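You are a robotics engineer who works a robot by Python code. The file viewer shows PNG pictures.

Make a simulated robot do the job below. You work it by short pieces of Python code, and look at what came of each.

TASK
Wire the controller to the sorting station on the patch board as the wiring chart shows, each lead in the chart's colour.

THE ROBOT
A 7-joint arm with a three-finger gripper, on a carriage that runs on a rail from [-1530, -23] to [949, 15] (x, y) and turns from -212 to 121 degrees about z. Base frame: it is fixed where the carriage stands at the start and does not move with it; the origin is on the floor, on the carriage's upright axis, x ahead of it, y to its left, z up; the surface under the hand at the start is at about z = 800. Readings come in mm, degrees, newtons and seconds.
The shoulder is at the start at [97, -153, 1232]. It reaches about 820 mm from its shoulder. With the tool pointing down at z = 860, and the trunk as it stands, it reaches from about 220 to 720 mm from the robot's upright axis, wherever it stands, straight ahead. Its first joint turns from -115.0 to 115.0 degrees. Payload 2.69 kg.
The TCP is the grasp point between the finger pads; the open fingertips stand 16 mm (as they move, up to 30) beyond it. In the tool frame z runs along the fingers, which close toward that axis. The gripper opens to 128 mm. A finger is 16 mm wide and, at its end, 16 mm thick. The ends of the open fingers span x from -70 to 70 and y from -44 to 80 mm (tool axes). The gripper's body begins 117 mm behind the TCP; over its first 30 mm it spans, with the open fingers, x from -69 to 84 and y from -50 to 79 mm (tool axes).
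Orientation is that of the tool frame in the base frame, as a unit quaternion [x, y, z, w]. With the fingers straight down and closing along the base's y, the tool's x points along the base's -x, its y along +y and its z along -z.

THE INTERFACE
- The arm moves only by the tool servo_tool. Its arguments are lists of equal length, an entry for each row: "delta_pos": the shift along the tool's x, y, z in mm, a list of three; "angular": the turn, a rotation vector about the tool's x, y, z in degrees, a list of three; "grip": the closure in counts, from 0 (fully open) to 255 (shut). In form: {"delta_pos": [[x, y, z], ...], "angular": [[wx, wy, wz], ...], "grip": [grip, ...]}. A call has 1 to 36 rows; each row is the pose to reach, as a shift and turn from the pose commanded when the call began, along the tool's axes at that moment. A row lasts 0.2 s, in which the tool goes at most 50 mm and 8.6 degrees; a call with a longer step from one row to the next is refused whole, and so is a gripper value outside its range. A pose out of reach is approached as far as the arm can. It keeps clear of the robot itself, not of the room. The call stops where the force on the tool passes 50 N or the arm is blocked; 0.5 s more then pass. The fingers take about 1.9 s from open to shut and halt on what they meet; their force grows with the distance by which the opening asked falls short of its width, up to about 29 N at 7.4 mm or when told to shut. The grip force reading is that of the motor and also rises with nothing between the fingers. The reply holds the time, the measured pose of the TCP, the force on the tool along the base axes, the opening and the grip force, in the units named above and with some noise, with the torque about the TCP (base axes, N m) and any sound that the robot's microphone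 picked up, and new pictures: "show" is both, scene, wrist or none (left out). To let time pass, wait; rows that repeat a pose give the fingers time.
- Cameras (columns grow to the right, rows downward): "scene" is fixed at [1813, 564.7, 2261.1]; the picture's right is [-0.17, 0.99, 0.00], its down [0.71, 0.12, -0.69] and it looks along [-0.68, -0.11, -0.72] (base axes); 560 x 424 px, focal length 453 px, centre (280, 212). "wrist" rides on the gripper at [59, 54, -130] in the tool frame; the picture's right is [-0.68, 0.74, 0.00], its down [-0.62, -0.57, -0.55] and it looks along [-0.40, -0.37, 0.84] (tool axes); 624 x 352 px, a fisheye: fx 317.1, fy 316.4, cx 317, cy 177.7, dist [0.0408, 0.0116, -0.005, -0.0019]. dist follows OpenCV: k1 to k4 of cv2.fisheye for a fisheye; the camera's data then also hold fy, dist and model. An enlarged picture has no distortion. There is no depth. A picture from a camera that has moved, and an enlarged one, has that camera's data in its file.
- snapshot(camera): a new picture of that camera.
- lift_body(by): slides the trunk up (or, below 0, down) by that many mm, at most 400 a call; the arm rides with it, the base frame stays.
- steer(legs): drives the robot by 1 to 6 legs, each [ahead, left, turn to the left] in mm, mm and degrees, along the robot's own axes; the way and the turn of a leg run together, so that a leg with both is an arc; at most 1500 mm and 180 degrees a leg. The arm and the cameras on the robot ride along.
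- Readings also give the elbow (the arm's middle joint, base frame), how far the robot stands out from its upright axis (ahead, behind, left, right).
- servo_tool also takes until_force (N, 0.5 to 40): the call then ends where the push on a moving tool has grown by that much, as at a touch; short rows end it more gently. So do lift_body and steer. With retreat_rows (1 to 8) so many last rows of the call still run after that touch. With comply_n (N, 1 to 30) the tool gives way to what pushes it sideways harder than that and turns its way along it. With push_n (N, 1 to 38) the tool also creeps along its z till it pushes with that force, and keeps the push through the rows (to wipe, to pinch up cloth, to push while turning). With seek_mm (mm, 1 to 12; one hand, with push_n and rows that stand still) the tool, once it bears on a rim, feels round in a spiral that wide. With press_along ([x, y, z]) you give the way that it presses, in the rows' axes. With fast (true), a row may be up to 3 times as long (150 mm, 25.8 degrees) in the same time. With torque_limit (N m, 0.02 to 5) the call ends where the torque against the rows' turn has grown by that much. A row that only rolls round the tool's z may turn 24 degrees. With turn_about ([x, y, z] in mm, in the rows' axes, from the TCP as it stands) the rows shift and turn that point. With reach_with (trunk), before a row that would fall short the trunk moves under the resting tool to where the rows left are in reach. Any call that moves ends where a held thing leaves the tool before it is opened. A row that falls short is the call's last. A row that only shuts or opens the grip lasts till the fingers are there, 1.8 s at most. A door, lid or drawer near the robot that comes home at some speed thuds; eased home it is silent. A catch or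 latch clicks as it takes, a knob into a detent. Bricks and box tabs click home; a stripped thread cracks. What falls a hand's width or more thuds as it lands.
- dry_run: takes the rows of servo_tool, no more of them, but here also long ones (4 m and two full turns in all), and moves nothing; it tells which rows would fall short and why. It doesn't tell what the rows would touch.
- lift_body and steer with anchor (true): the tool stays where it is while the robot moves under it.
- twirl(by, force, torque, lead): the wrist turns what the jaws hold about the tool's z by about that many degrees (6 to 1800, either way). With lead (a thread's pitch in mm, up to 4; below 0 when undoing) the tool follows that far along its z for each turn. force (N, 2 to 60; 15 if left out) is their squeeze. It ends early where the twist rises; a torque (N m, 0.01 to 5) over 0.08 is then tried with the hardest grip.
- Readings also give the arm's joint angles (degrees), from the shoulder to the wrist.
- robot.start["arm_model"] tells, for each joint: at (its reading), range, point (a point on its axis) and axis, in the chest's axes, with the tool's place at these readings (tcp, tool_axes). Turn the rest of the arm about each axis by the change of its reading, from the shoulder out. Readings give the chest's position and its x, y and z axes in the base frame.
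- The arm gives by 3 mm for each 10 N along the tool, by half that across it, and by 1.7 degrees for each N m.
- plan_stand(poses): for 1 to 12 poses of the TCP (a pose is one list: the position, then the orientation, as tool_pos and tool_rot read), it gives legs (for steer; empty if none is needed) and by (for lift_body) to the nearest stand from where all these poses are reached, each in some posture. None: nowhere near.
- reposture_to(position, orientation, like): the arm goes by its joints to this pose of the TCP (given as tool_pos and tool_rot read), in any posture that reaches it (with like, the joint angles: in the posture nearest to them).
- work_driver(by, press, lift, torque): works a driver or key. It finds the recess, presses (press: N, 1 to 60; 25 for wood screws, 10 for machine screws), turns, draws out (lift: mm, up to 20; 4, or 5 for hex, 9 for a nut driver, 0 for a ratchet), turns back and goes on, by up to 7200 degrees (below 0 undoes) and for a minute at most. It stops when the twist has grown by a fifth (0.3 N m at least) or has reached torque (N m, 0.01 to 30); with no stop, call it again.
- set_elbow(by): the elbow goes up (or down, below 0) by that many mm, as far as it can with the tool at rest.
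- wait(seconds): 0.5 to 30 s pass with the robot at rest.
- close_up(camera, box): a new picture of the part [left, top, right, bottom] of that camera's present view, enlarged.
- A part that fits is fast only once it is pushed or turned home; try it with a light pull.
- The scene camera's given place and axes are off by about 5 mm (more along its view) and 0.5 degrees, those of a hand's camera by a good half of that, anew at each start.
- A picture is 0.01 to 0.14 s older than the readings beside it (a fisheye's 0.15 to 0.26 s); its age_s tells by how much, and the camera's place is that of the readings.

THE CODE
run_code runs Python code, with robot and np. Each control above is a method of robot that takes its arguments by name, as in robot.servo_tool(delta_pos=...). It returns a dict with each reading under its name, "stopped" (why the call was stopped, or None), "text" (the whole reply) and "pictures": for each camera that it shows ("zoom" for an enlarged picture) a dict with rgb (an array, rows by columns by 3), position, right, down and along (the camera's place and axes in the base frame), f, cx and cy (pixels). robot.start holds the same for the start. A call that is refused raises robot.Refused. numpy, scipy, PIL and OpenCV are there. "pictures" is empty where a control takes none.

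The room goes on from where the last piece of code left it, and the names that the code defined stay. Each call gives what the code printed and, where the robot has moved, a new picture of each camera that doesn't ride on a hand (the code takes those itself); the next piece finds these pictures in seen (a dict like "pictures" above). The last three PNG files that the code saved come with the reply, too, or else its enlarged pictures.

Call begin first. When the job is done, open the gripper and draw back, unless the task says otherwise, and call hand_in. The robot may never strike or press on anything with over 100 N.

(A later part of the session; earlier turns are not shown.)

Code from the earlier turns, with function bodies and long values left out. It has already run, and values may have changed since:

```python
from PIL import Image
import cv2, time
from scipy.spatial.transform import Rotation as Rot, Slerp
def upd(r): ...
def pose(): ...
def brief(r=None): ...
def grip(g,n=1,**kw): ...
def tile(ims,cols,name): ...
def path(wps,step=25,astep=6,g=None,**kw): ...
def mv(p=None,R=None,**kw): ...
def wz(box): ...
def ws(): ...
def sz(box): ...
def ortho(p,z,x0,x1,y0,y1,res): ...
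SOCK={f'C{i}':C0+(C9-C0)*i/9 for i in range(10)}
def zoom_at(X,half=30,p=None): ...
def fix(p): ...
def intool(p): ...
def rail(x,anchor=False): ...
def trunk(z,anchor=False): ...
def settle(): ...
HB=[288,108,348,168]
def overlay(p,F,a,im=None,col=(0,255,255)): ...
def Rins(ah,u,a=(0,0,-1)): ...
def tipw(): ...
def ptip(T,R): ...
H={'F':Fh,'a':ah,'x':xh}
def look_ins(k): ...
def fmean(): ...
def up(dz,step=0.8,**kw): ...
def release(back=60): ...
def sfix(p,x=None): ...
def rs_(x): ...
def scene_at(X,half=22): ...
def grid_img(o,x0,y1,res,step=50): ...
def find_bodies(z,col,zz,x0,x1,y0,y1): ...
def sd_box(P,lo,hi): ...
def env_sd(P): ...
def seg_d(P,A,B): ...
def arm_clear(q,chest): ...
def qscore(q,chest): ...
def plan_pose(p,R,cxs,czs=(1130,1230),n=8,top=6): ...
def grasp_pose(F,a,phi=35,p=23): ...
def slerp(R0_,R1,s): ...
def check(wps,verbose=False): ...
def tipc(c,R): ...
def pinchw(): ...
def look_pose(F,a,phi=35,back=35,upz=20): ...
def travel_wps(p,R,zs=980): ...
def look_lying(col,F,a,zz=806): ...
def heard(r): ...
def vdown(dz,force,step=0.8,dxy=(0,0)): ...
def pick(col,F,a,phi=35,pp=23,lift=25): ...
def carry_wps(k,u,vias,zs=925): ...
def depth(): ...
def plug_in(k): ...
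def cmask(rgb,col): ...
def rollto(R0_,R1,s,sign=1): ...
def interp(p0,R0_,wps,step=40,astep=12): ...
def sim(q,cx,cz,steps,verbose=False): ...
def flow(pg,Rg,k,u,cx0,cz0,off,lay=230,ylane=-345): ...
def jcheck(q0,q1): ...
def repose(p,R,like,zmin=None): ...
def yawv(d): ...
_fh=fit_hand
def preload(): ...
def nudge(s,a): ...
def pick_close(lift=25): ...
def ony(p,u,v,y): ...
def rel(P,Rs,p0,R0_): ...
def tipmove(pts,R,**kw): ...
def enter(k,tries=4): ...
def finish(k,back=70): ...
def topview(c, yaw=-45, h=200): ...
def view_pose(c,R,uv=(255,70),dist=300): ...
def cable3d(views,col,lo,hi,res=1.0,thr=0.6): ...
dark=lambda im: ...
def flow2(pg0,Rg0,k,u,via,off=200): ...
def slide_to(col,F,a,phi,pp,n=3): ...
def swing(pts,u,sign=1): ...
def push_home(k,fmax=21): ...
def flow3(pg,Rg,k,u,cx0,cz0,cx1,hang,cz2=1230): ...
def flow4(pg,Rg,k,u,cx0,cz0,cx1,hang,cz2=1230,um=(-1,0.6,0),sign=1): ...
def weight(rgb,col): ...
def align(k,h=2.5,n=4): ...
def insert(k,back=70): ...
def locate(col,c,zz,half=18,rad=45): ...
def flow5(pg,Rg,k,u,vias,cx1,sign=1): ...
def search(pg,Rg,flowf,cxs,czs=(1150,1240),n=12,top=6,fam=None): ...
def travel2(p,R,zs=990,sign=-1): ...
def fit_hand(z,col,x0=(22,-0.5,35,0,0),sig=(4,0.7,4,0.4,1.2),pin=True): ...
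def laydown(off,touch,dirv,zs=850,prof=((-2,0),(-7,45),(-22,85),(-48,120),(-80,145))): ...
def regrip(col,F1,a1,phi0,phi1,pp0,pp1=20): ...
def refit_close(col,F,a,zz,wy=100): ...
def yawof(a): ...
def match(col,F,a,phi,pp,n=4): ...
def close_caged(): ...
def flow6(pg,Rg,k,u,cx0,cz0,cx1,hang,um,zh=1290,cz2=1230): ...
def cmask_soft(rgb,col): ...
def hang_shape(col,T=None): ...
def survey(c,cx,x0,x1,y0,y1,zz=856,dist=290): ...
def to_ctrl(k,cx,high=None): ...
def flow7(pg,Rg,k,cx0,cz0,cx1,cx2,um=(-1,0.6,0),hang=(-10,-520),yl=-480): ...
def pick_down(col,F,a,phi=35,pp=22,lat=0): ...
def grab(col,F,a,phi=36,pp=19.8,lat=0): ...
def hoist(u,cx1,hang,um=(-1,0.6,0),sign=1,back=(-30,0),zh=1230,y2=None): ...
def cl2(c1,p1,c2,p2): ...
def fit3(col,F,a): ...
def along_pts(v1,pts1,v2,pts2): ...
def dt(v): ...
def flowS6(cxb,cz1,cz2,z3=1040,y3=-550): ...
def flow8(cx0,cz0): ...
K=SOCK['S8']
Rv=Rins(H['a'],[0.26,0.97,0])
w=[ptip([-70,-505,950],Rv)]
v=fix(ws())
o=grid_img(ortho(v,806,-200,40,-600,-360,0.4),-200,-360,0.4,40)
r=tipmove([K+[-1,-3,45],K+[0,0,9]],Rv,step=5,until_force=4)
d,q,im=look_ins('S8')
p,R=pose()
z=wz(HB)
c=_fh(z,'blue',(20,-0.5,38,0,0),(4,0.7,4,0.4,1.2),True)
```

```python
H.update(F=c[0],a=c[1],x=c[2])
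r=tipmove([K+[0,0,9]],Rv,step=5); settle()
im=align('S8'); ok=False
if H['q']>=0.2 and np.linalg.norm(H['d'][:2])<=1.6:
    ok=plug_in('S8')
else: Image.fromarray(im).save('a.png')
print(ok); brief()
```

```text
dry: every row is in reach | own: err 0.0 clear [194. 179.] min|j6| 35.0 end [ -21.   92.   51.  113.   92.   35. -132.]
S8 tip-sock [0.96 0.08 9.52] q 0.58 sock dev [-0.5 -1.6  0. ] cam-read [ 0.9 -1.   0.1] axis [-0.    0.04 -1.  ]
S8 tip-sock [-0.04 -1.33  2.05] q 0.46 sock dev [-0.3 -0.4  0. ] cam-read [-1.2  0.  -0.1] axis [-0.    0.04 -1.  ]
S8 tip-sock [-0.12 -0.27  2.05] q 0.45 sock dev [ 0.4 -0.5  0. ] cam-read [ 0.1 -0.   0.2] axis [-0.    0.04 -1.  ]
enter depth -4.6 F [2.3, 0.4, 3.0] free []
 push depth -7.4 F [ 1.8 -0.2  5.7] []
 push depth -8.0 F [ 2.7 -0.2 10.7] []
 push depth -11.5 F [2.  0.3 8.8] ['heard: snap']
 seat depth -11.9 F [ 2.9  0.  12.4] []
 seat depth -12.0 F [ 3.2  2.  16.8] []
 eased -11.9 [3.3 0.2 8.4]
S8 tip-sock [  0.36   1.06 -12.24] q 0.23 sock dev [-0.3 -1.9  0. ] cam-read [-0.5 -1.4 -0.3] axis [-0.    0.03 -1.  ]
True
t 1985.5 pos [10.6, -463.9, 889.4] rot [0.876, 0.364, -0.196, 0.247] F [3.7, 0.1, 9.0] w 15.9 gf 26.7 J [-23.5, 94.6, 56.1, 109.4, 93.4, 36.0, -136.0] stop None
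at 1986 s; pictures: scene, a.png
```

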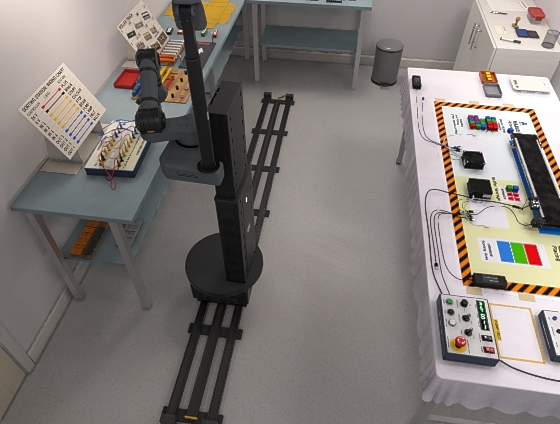

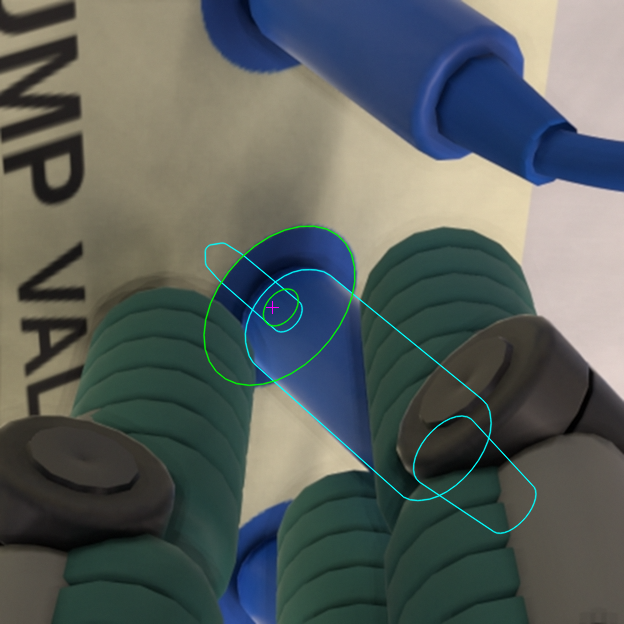

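```python
up(1.5); r=grip(214,2); print(r['wrist_force'],r['grip_width'])
p,R=pose(); r=path([(p-R[:,2]*10+[0,0,3],R)],step=3,g=210)
p,R=pose(); r=mv(p+[3,8,65],R,step=6,until_force=2.5); print(r['stopped']); settle(); print(fmean())
tile([wz([150,0,420,260])['rgb'],scene_at([-20,-510,880],22)['rgb']],2,'a.png')
```

```text
[0.1, -0.2, 0.3] 20.4
None
[ 0.15 -0.1   0.08]
at 1993 s; pictures: scene, a.png
```

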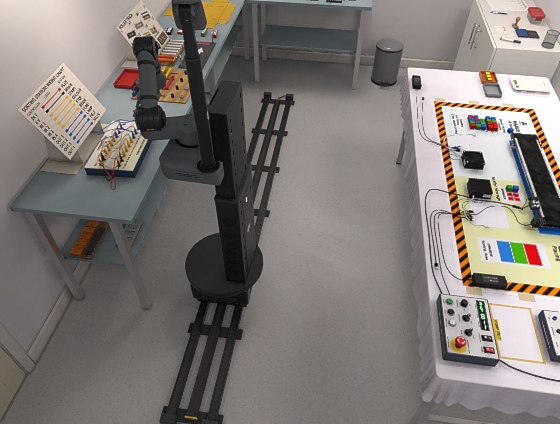

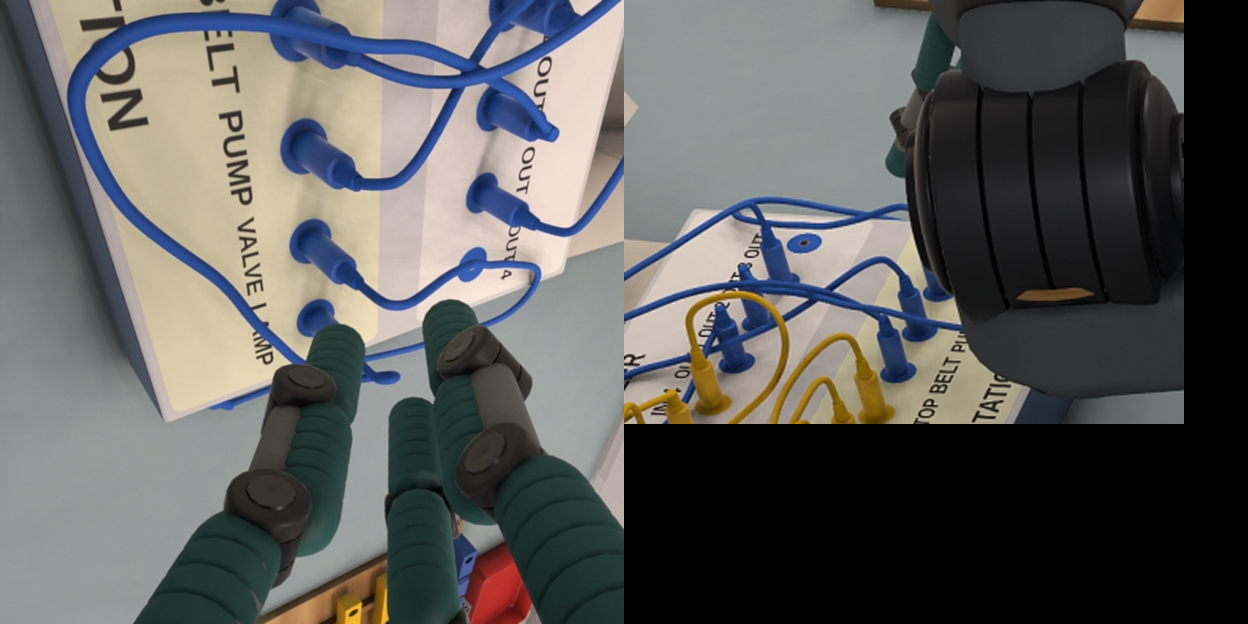

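```python
p,R=pose(); mv(p+[0,0,70],R,step=12); rail(200); settle()
v=fix(ws()); o=grid_img(ortho(v,806,-220,20,-600,-360,0.4),-220,-360,0.4,40)
rail(60); z,f=locate('blue',[-105,-430],806,half=22,rad=50)
tile([o,z['rgb']],2,'a.png'); brief()
```

```text
t 1998.2 pos [-256.2, -454.9, 1035.1] rot [0.878, 0.364, -0.191, 0.244] F [0.7, -0.4, 0.6] w 21.9 gf 0.0 J [-8.8, 81.7, 25.2, 124.3, 64.2, 36.8, -104.4] stop None
at 1998 s; pictures: scene, a.png
```

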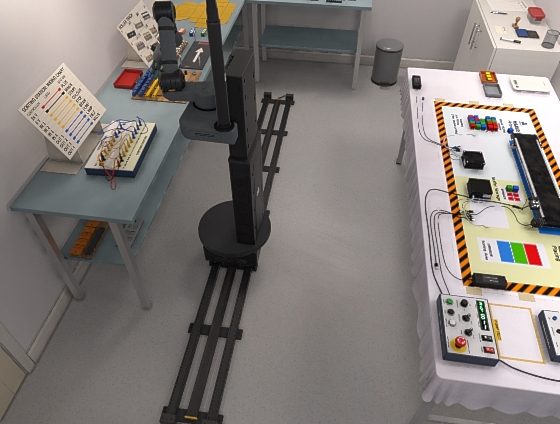

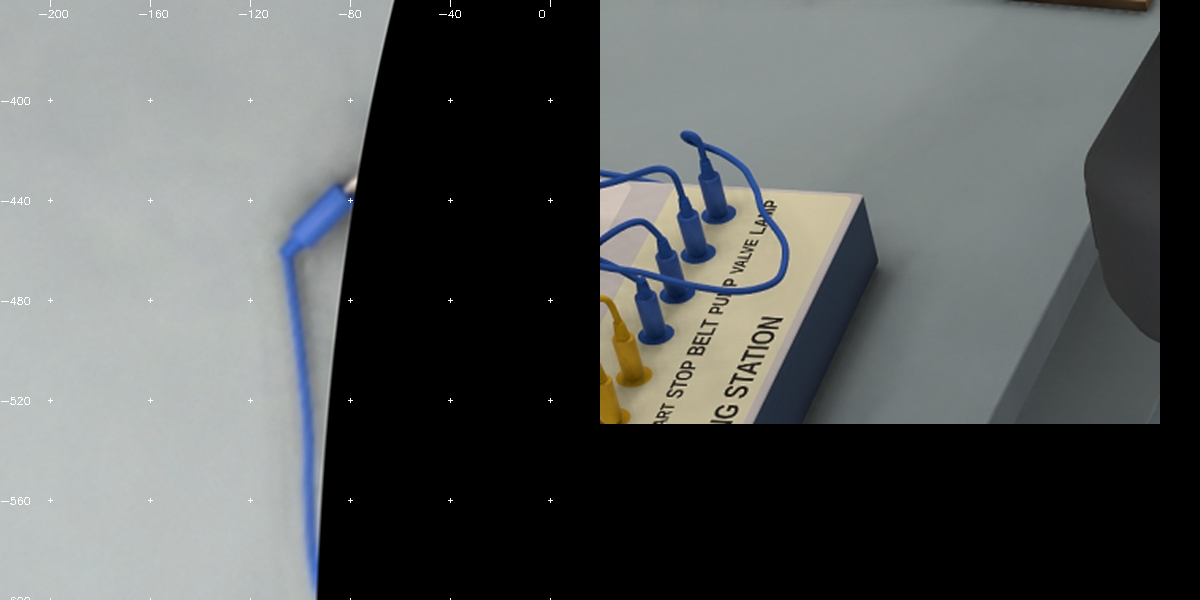

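```python
Fp=np.array([-80,-436,806.]); ap=yawv(44)
pg,Rg=grasp_pose(Fp,ap,35,20); lp,_=look_pose(Fp,ap,35)
def flow9(cx0,cz0):
    return [('p',[(lp,Rg),(pg,Rg)])]+flow5(pg,Rg,'C9',[-1,0,0],[-110,-540,1000],cx0+60)
res=search(pg,Rg,flow9,[-260,-180,-100,-20],czs=(1130,1190),fam=-1,top=10)
```

```text
31 -260 1190 [  24.  -30.   83.   72. -112.  -85. -105.] [ 13. -13.  54. 107. -99. -49.  72.]
31 -260 1190 [  28.  -35.   84.   70. -111.  -86. -103.] [ 15. -16.  55. 106. -99. -49.  73.]
30 -260 1190 [  -1.    5.   82.   78. -119.  -84. -112.] [  -1.    7.   54.  107. -103.  -51.   71.]
29 -260 1190 [  33.  -42.   85.   66. -110.  -88. -100.] [ 19. -21.  55. 105. -98. -48.  74.]
24 -180 1190 [  24.  -18.   83.   73. -120.  -88. -108.] [  15.   -3.   55.  104. -108.  -54.   74.]
17 -180 1130 [  49.  -51.   78.   65. -111.  -99.  -93.] [  31.  -26.   47.  102. -110.  -58.   88.]
12 -260 1130 [ -37.   52.   77.   69. -122. -103. -100.] [ -24.   40.   47.  101. -115.  -63.   86.]
12 -260 1130 [ -37.   52.   77.   69. -122. -103. -100.] [ -25.   40.   47.  101. -115.  -64.   86.]
12 -100 1190 [  38.  -27.   87.   60. -121.  -99. -101.] [  25.   -5.   58.   96. -115.  -61.   78.]
11 -100 1190 [  22.   -5.   85.   66. -126.  -96. -107.] [  15.    8.   58.   96. -117.  -62.   78.]
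at 1998 s; pictures: none, as the robot has not moved
```

```python
p,R=pose(); mv(p+[0,0,30],R); trunk(1250); rail(-40)
ok=repose(np.array([-130,-470,1120.]),Rg,[30,-18,55,85,-118,-95,-100],zmin=980); print(ok)
if ok:
    rail(-230); w=[(lp+[0,0,170],Rg)]
    if check(w): path(w,step=15,g=210)
    trunk(1190); brief()
    w=[(lp+[-8,-8,45],Rg),(lp,Rg)]
    if check(w):
        path(w,step=10,g=210); F_,a_,q,im=look_lying('blue',Fp,ap,806); brief(); tile([im,ws()['rgb']],2,'a.png')
```

```text
repose [  28.   -8.   55.   70. -109. -136.  -79.] 0.1 clear(env,zmin,arm,self) [  88. 1046.  241.  160.]
t 2007.3 pos [-129.3, -470.1, 1119.0] rot [0.881, 0.107, 0.367, -0.277] F [-0.6, -0.4, -0.4] w 21.9 gf 0.0 J [28.3, -7.8, 54.7, 69.9, -108.6, -136.0, -78.3] stop None
True
dry: every row is in reach | own: err 0.0 clear [218. 166.] min|j6| 101.0 end [  21.  -20.   63.   81. -114. -101.  -94.]
t 2013.9 pos [-136.9, -488.8, 963.0] rot [0.88, 0.111, 0.369, -0.279] F [0.5, 0.2, 0.4] w 21.9 gf 0.0 J [20.9, -20.4, 63.6, 79.8, -113.8, -101.0, -94.1] stop None
dry: every row is in reach | own: err 0.1 clear [ 77. 229.] min|j6| 94.0 end [  19.  -18.   83.   66. -116.  -94. -100.]
lying [ -90.41 -444.37   45.78] q 0.73 moved [-1.3  0.9  0. ]
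t 2017.3 pos [-135.9, -488.7, 850.6] rot [0.881, 0.106, 0.366, -0.279] F [-0.5, 0.0, -0.7] w 21.9 gf 0.1 J [19.5, -18.6, 82.7, 66.9, -116.5, -94.0, -100.5] stop None
at 2017 s; pictures: scene, a.png
```

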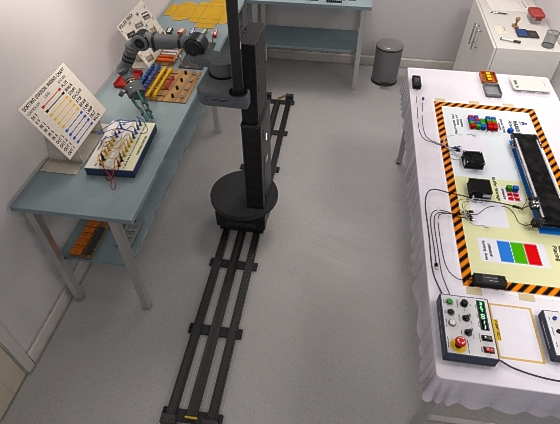

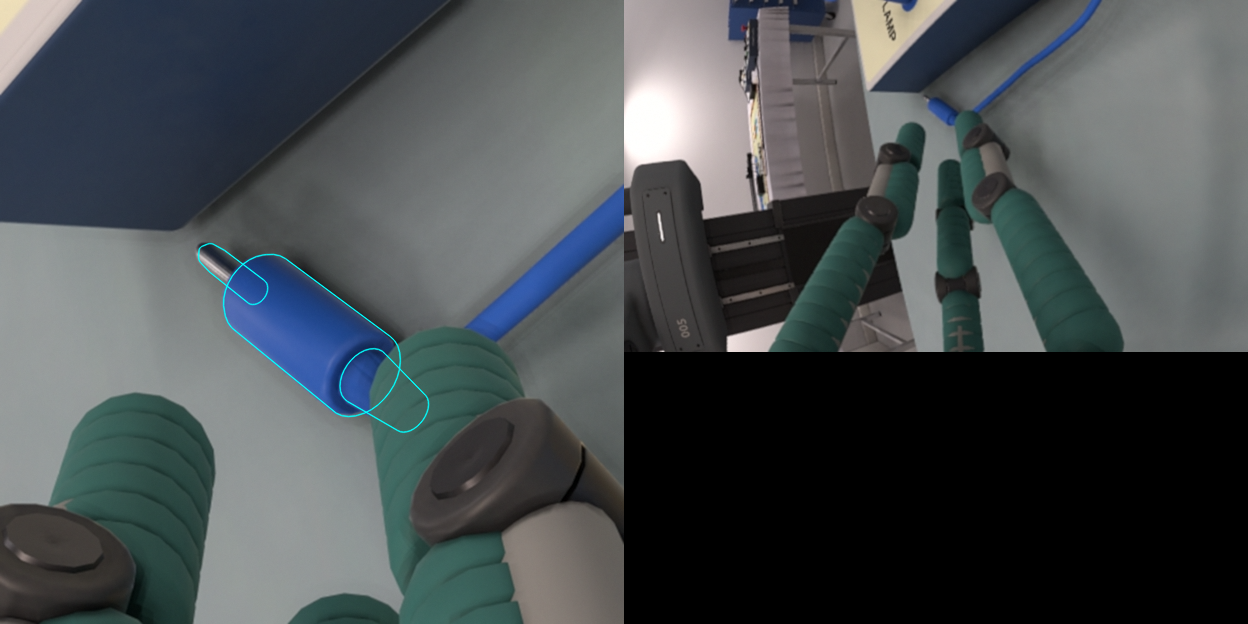

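```python
ok=grab('blue',F_,a_,35,20); print(ok); brief()
```

```text
close refit q 0.97 d [-1.4 -4.7 -7.6]
close refit q 0.92 d [-0.4 -0.5 -4.5]
touch1 1.9 True
touch2 1.5 True w 17.9
preload [1.2, 0.5, 5.6] z 1.3 q 0.92 along 2.6 lat -0.1 dz -0.9
after nudge 0.2 -0.6
closed w 15.5 26.0 [-0.7, -1.1, 2.1]
lifted w 15.5
hand [21.34 -0.83 35.79 -0.22  0.49] 0.95
True
t 2036.8 pos [-108.2, -465.3, 852.7] rot [0.879, 0.12, 0.363, -0.284] F [0.0, -0.5, -0.1] w 15.5 gf 26.1 J [19.8, -23.3, 79.6, 75.3, -116.2, -87.6, -105.4] stop None
at 2037 s; pictures: scene, a.png
```

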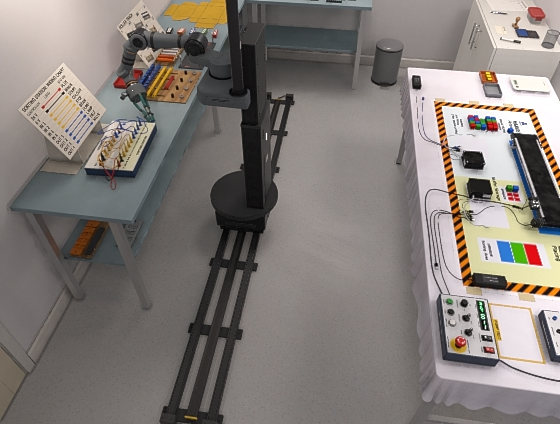

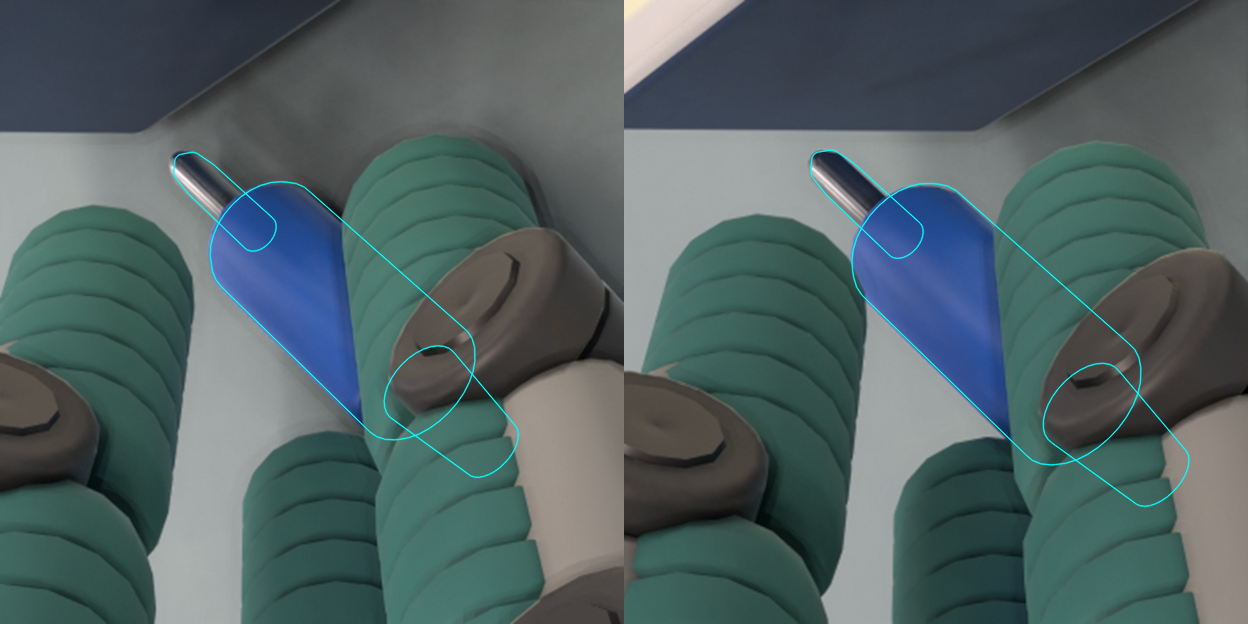

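```python
p,R=pose(); T=tipw(); Rz=Rot.from_euler('z',-35,degrees=True).as_matrix()@R
w=[ptip(T+[-15,-5,45],R),ptip([-120,-460,960],Rz)]
if check(w): path(w,step=12,astep=5)
trunk(1280); rail(-200); T=tipw(); print(T)
w=swing([T,[-130,-520,1090],[-130,-540,1110]],[-1,0,0])
if check(w): path(w,step=15,astep=5)
settle(); brief(); print(tipw(),fmean()); Image.fromarray(scene_at([-50,-530,970],40)['rgb']).save('a.png')
```

```text
dry: every row is in reach | own: err 0.0 clear [112. 178.] min|j6| 73.0 end [  37.  -26.   48.  116. -102.  -73. -113.]
[ -90.63 -458.76 1047.38]
dry: every row is in reach | own: err 0.1 clear [280. 130.] min|j6| 61.0 end [  20.  -10.   23.  112. -119.  -71.  102.]
t 2052.7 pos [-156.8, -539.5, 1164.6] rot [0.246, 0.919, 0.076, 0.298] F [-0.4, 0.7, 0.6] w 15.5 gf 25.8 J [19.6, -10.0, 22.6, 112.3, -118.8, -70.7, 102.3] stop None
[-132.7  -539.85 1110.59] [-0.62 -0.36 -0.2 ]
at 2053 s; pictures: scene, a.png
```

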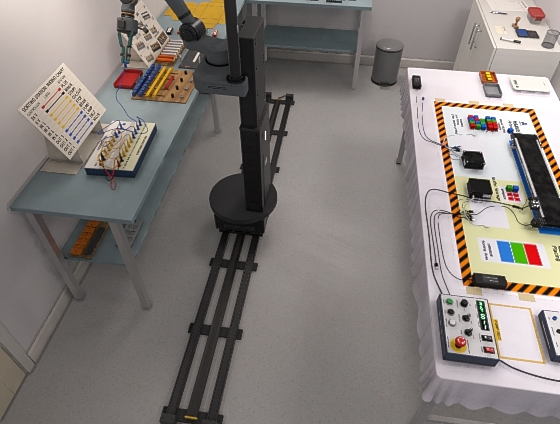

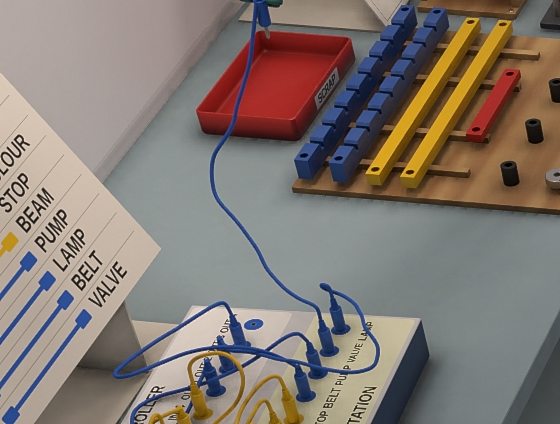

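```python
Ri=H['R']; K=SOCK['C9']
rail(50); tipmove([[135,-545,1050]],Ri,step=10); trunk(1240,anchor=True)
tipmove([[80,-555,1005],[20,-570,965],K+[0,0,75]],Ri,step=9); settle(); brief()
tile([scene_at([30,-540,900],26)['rgb'],ws()['rgb']],2,'a.png')
```

```text
dry: every row is in reach | own: err 0.0 clear [288. 153.] min|j6| 59.0 end [  18.  -11.   32.  115. -115.  -59.   90.]
dry: every row is in reach | own: err 0.0 clear [206. 161.] min|j6| 64.0 end [  28.   -4.   56.   89. -123.  -69.   87.]
t 2064.6 pos [-52.3, -577.8, 978.0] rot [0.246, 0.919, 0.076, 0.299] F [0.4, 0.4, 0.7] w 15.5 gf 26.4 J [28.3, -3.9, 55.8, 88.5, -122.6, -69.4, 86.4] stop None
at 2065 s; pictures: scene, a.png
```

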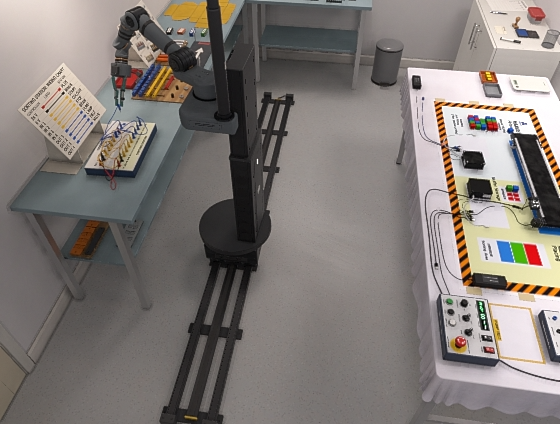

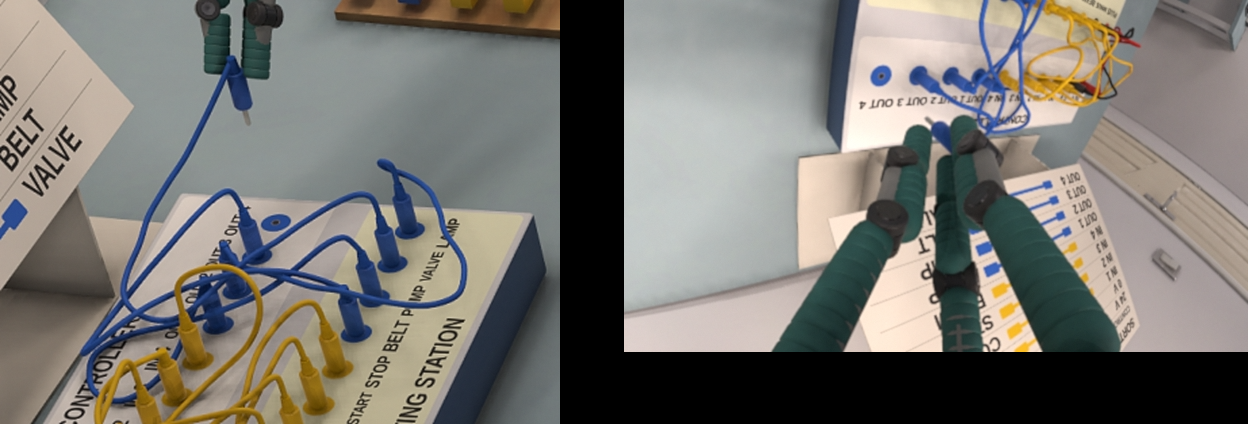

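```python
r=tipmove([K+[0,0,35],K+[1,0,9]],Ri,step=7); d,q,im=look_ins('C9'); Image.fromarray(im).save('a.png')
```

```text
dry: every row is in reach | own: err 0.0 clear [172. 219.] min|j6| 63.0 end [  28.   -4.   66.   85. -122.  -63.   80.]
C9 tip-sock [-0.36 -1.89 10.22] q 0.62 sock dev [ 1.5 -0.6  0. ] cam-read [ 0.5 -0.2  1.1] axis [-0.01 -0.   -1.  ]
at 2067 s; pictures: scene, a.png
```

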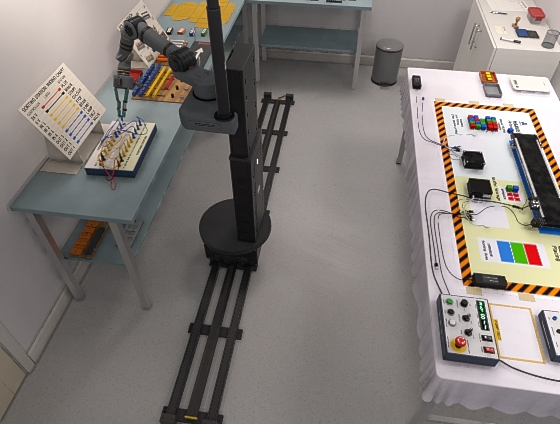

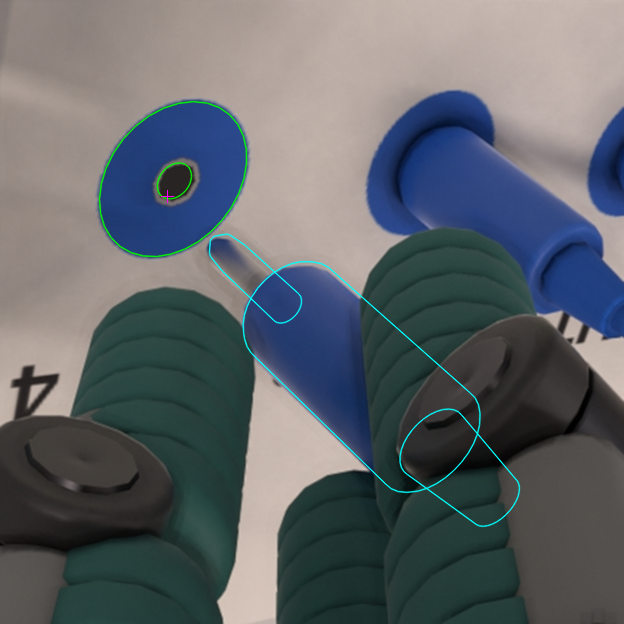

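```python
ok=insert('C9'); print(ok); print(fmean())
Image.fromarray(ws()['rgb']).save('b.png')
```

```text
C9 tip-sock [-0.36 -1.76 10.22] q 0.62 sock dev [ 1.5 -0.7  0. ] cam-read [ 0.6 -0.3  1.1] axis [-0.01 -0.   -1.  ]
C9 tip-sock [ 0.38 -0.75  2.1 ] q 0.5 sock dev [2.5 0.5 0. ] cam-read [0.6 0.2 0.3] axis [-0.01 -0.   -1.  ]
enter depth -6.7 F [0.3, -1.1, 3.0] free []
 push depth -8.4 F [-0.3  0.9  6.9] []
 push depth -11.0 F [-1.1  0.4  8.5] []
 push depth -13.4 F [ 0.2 -1.2 13.2] ['heard: snap']
 seat depth -13.4 F [ 0.9 -1.4 13. ] []
 seat depth -13.4 F [-1.  -0.5 18.1] []
 eased -13.5 [ 0.5 -1.   2.9]
C9 tip-sock [ -0.15   0.65 -13.36] q 0.31 sock dev [ 1.3 -0.3  0. ] cam-read [0.5 0.4 0.1] axis [-0. -0. -1.]
open F [0.2, 1.1, 0.1] 20.4
t 2086.9 pos [-91.9, -578.0, 954.4] rot [0.251, 0.918, 0.072, 0.299] F [0.0, 0.5, -0.6] w 25.2 gf 0.0 J [30.4, -2.0, 61.6, 81.4, -124.0, -72.0, 86.2] stop None
True
[-0.11  0.06  0.06]
at 2087 s; pictures: scene, a.png, b.png
```

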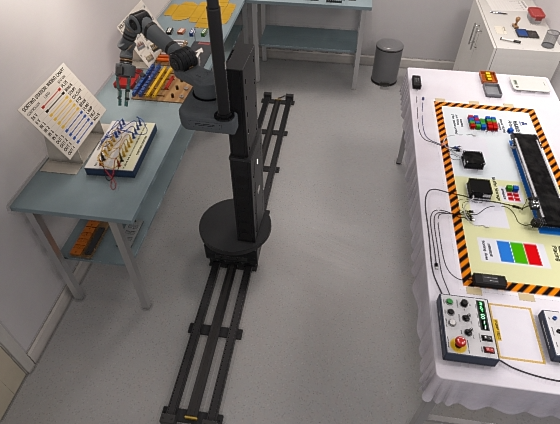

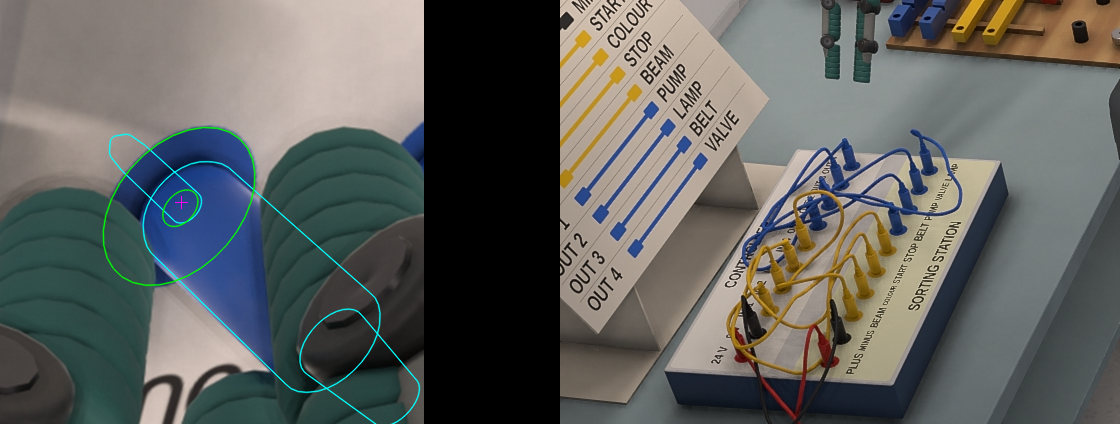

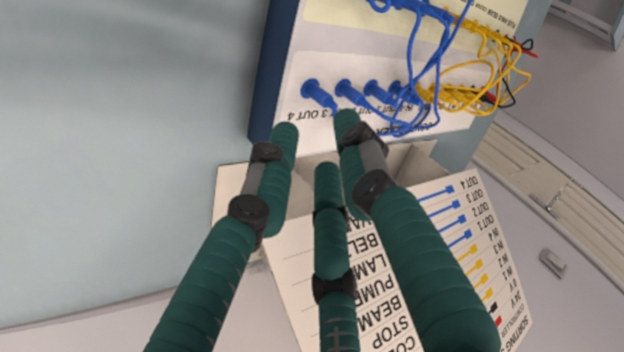

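```python
p,R=pose(); mv(p+[0,30,90],R,step=12); trunk(1290)
tipmove([[-180,-520,1040]],Ri,step=12); rail(300)
Ry=Rins(H['a'],[0,1,0]); Rxy=Rins(H['a'],[-1,1,0])
w=[ptip([30,-500,1030],Rxy),ptip([-10,-450,1000],Ry)]
if check(w): path(w,step=12,astep=5)
def seatviews(keys,half=32):
    settle(); v=ws(); ims=[]
    for k in keys:
        z=zoom_at(SOCK[k]+[0,0,18],half,v)
        if z is None: print('no view',k); continue
        z=fix(z); im=z['rgb'].copy(); im=cv2.resize(im,(300,300),interpolation=cv2.INTER_AREA)
        cv2.putText(im,k,(5,22),cv2.FONT_HERSHEY_SIMPLEX,0.7,(0,200,0),2); ims.append(im)
    return ims,v
ims,v=seatviews(['S9','S8','S7','S6','C9','C8','C7','C6'],22); tile(ims,4,'a.png'); Image.fromarray(v['rgb']).save('b.png'); brief()
```

```text
dry: every row is in reach | own: err 0.1 clear [326. 218.] min|j6| 84.0 end [  39.    2.   53.   74. -125.  -96.   95.]
dry: every row is in reach | own: err 0.1 clear [331.  95.] min|j6| 40.0 end [ 30.  41.  32. 144. -66. -40.  46.]
no view S7
no view S6
no view C6
t 2100.3 pos [-9.5, -425.2, 1052.8] rot [0.824, 0.476, -0.159, 0.264] F [-0.8, -0.7, -0.7] w 25.2 gf 0.2 J [28.3, 43.6, 31.6, 143.5, -68.2, -40.2, 47.5] stop None
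at 2100 s; pictures: scene, a.png, b.png
```

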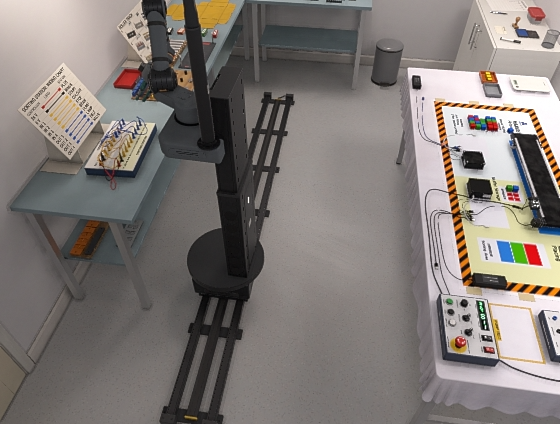

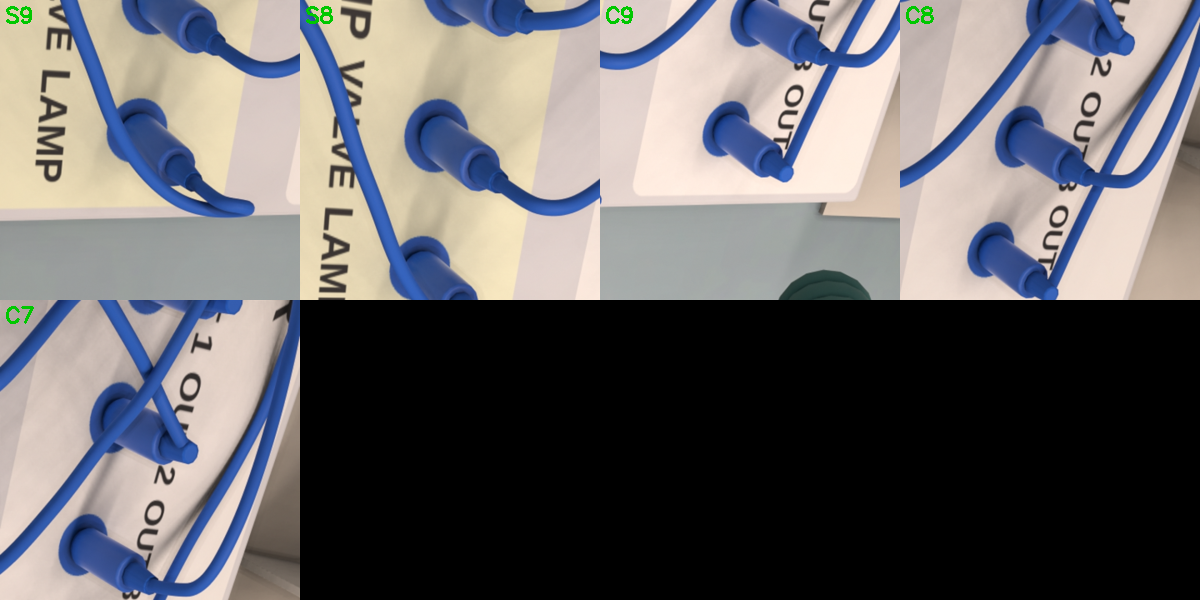

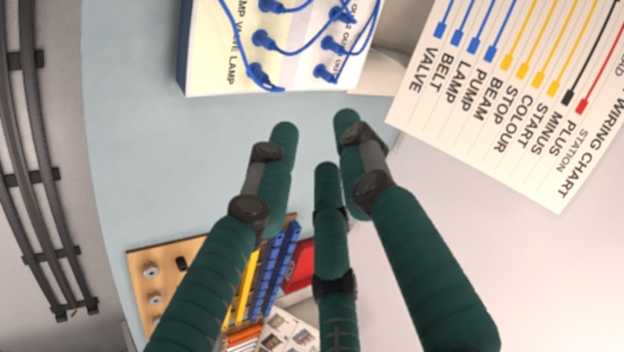

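```python
allv=[]
def seat2(keys):
    settle(); v=ws(); ims=[]
    for k in keys:
        z=zoom_at(SOCK[k]+[0,0,16],15,v)
        if z is None: print('no view',k); continue
        zf=fix(z); allv.append((k,zf)); im=cv2.resize(z['rgb'],(300,300),interpolation=cv2.INTER_AREA)
        cv2.putText(im,k,(5,22),cv2.FONT_HERSHEY_SIMPLEX,0.7,(0,200,0),2); ims.append(im)
    return ims
ims=seat2(['S9','S8','C9','C8'])
for cx,keys in ((410,['S7','S6','C7','C6']),(485,['S5','S4','C5','C4']),(560,['S3','S2','C3','C2']),(635,['S1','S0','C1','C0'])):
    rail(cx); ims+=seat2(keys)
tile(ims,4,'a.png'); Image.fromarray(ws()['rgb']).save('b.png')
```

```text
at 2110 s; pictures: scene, a.png, b.png
```

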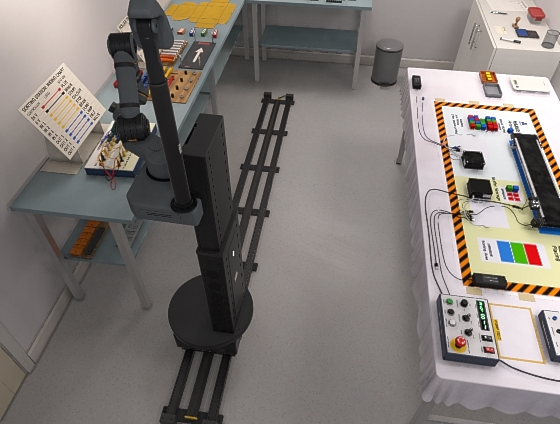

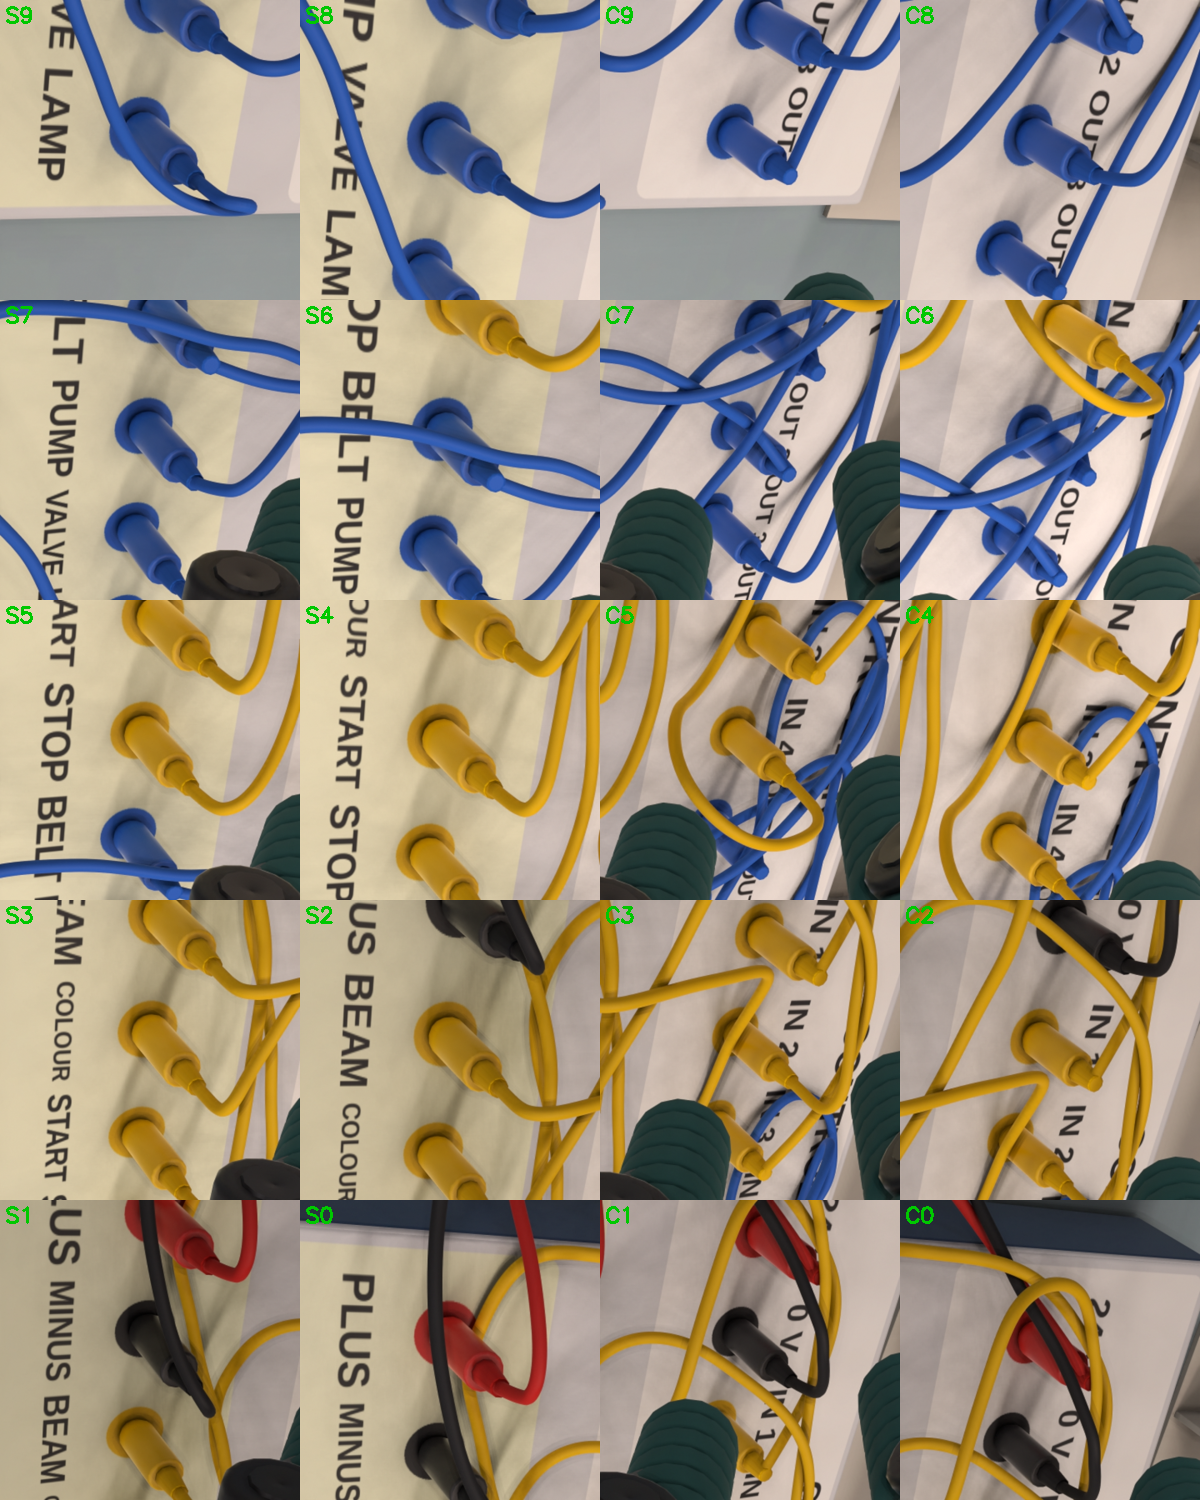

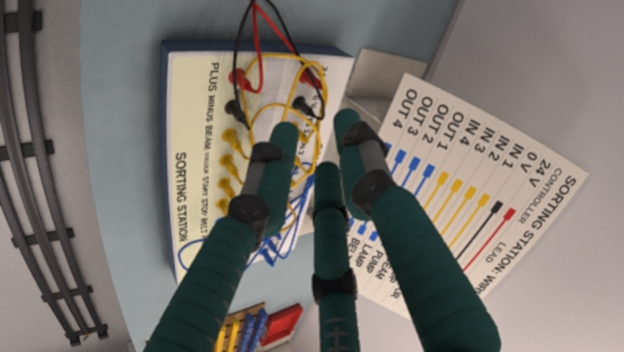

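```python
rail(330); p,R=pose(); w=[(p+[-120,10,60],R)]
if check(w): path(w,step=15)
rail(-60); r=grip(0,2); upd(robot.wait(seconds=3)); brief()
s=robot.snapshot(camera='scene')['pictures']['scene']['rgb']; s0=robot.start['pictures']['scene']['rgb']
tile([cv2.resize(s0[0:300,0:300],(600,600)),cv2.resize(s[0:300,0:300],(600,600))],2,'a.png')
tile([sz([10,55,130,165])['rgb'],scene_at([150,-530,880],32)['rgb']],2,'b.png')
```

```text
dry: every row is in reach | own: err 0.1 clear [359. 110.] min|j6| 39.0 end [  51.   20.   28.  121. -104.  -44.   94.]
t 2121.5 pos [-481.9, -426.2, 1115.7] rot [0.821, 0.481, -0.157, 0.265] F [-0.3, 0.9, 0.4] w 127.4 gf 0.1 J [50.2, 20.7, 27.2, 121.5, -103.6, -43.7, 93.9] stop None
at 2122 s; pictures: scene, a.png, b.png
```

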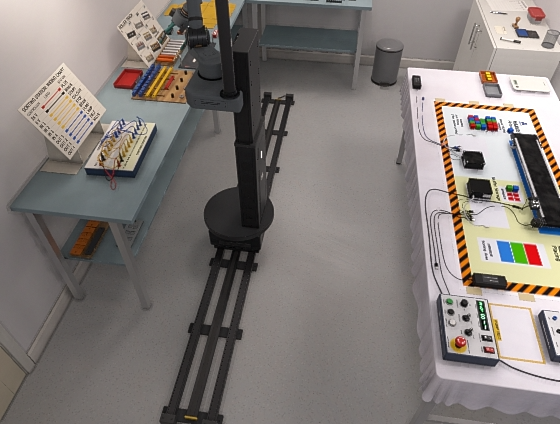

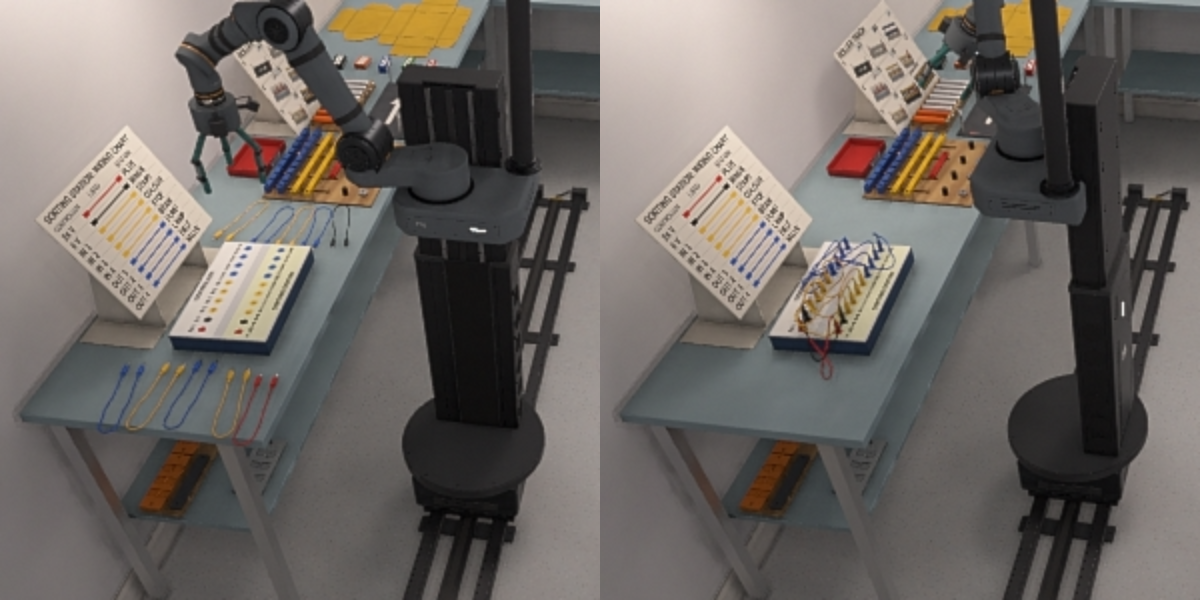

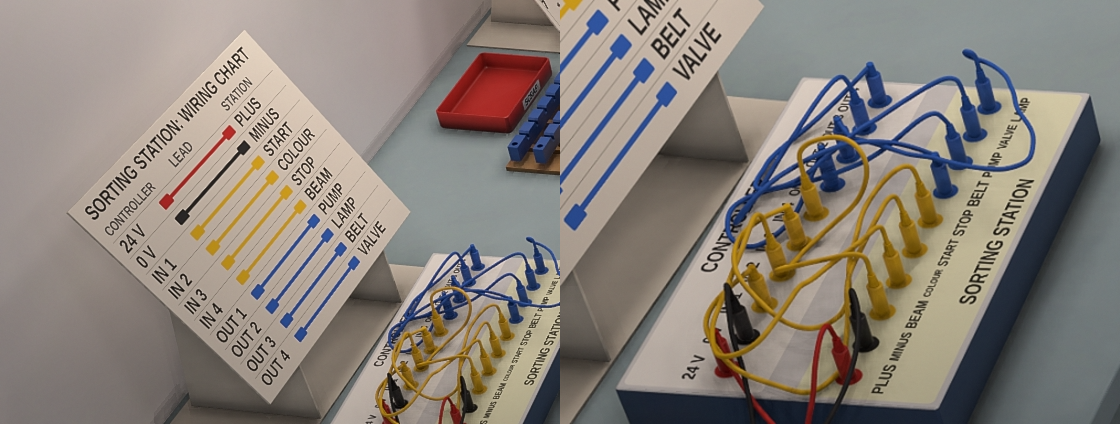

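Request:
hand_in()

```text
Handed in.
```

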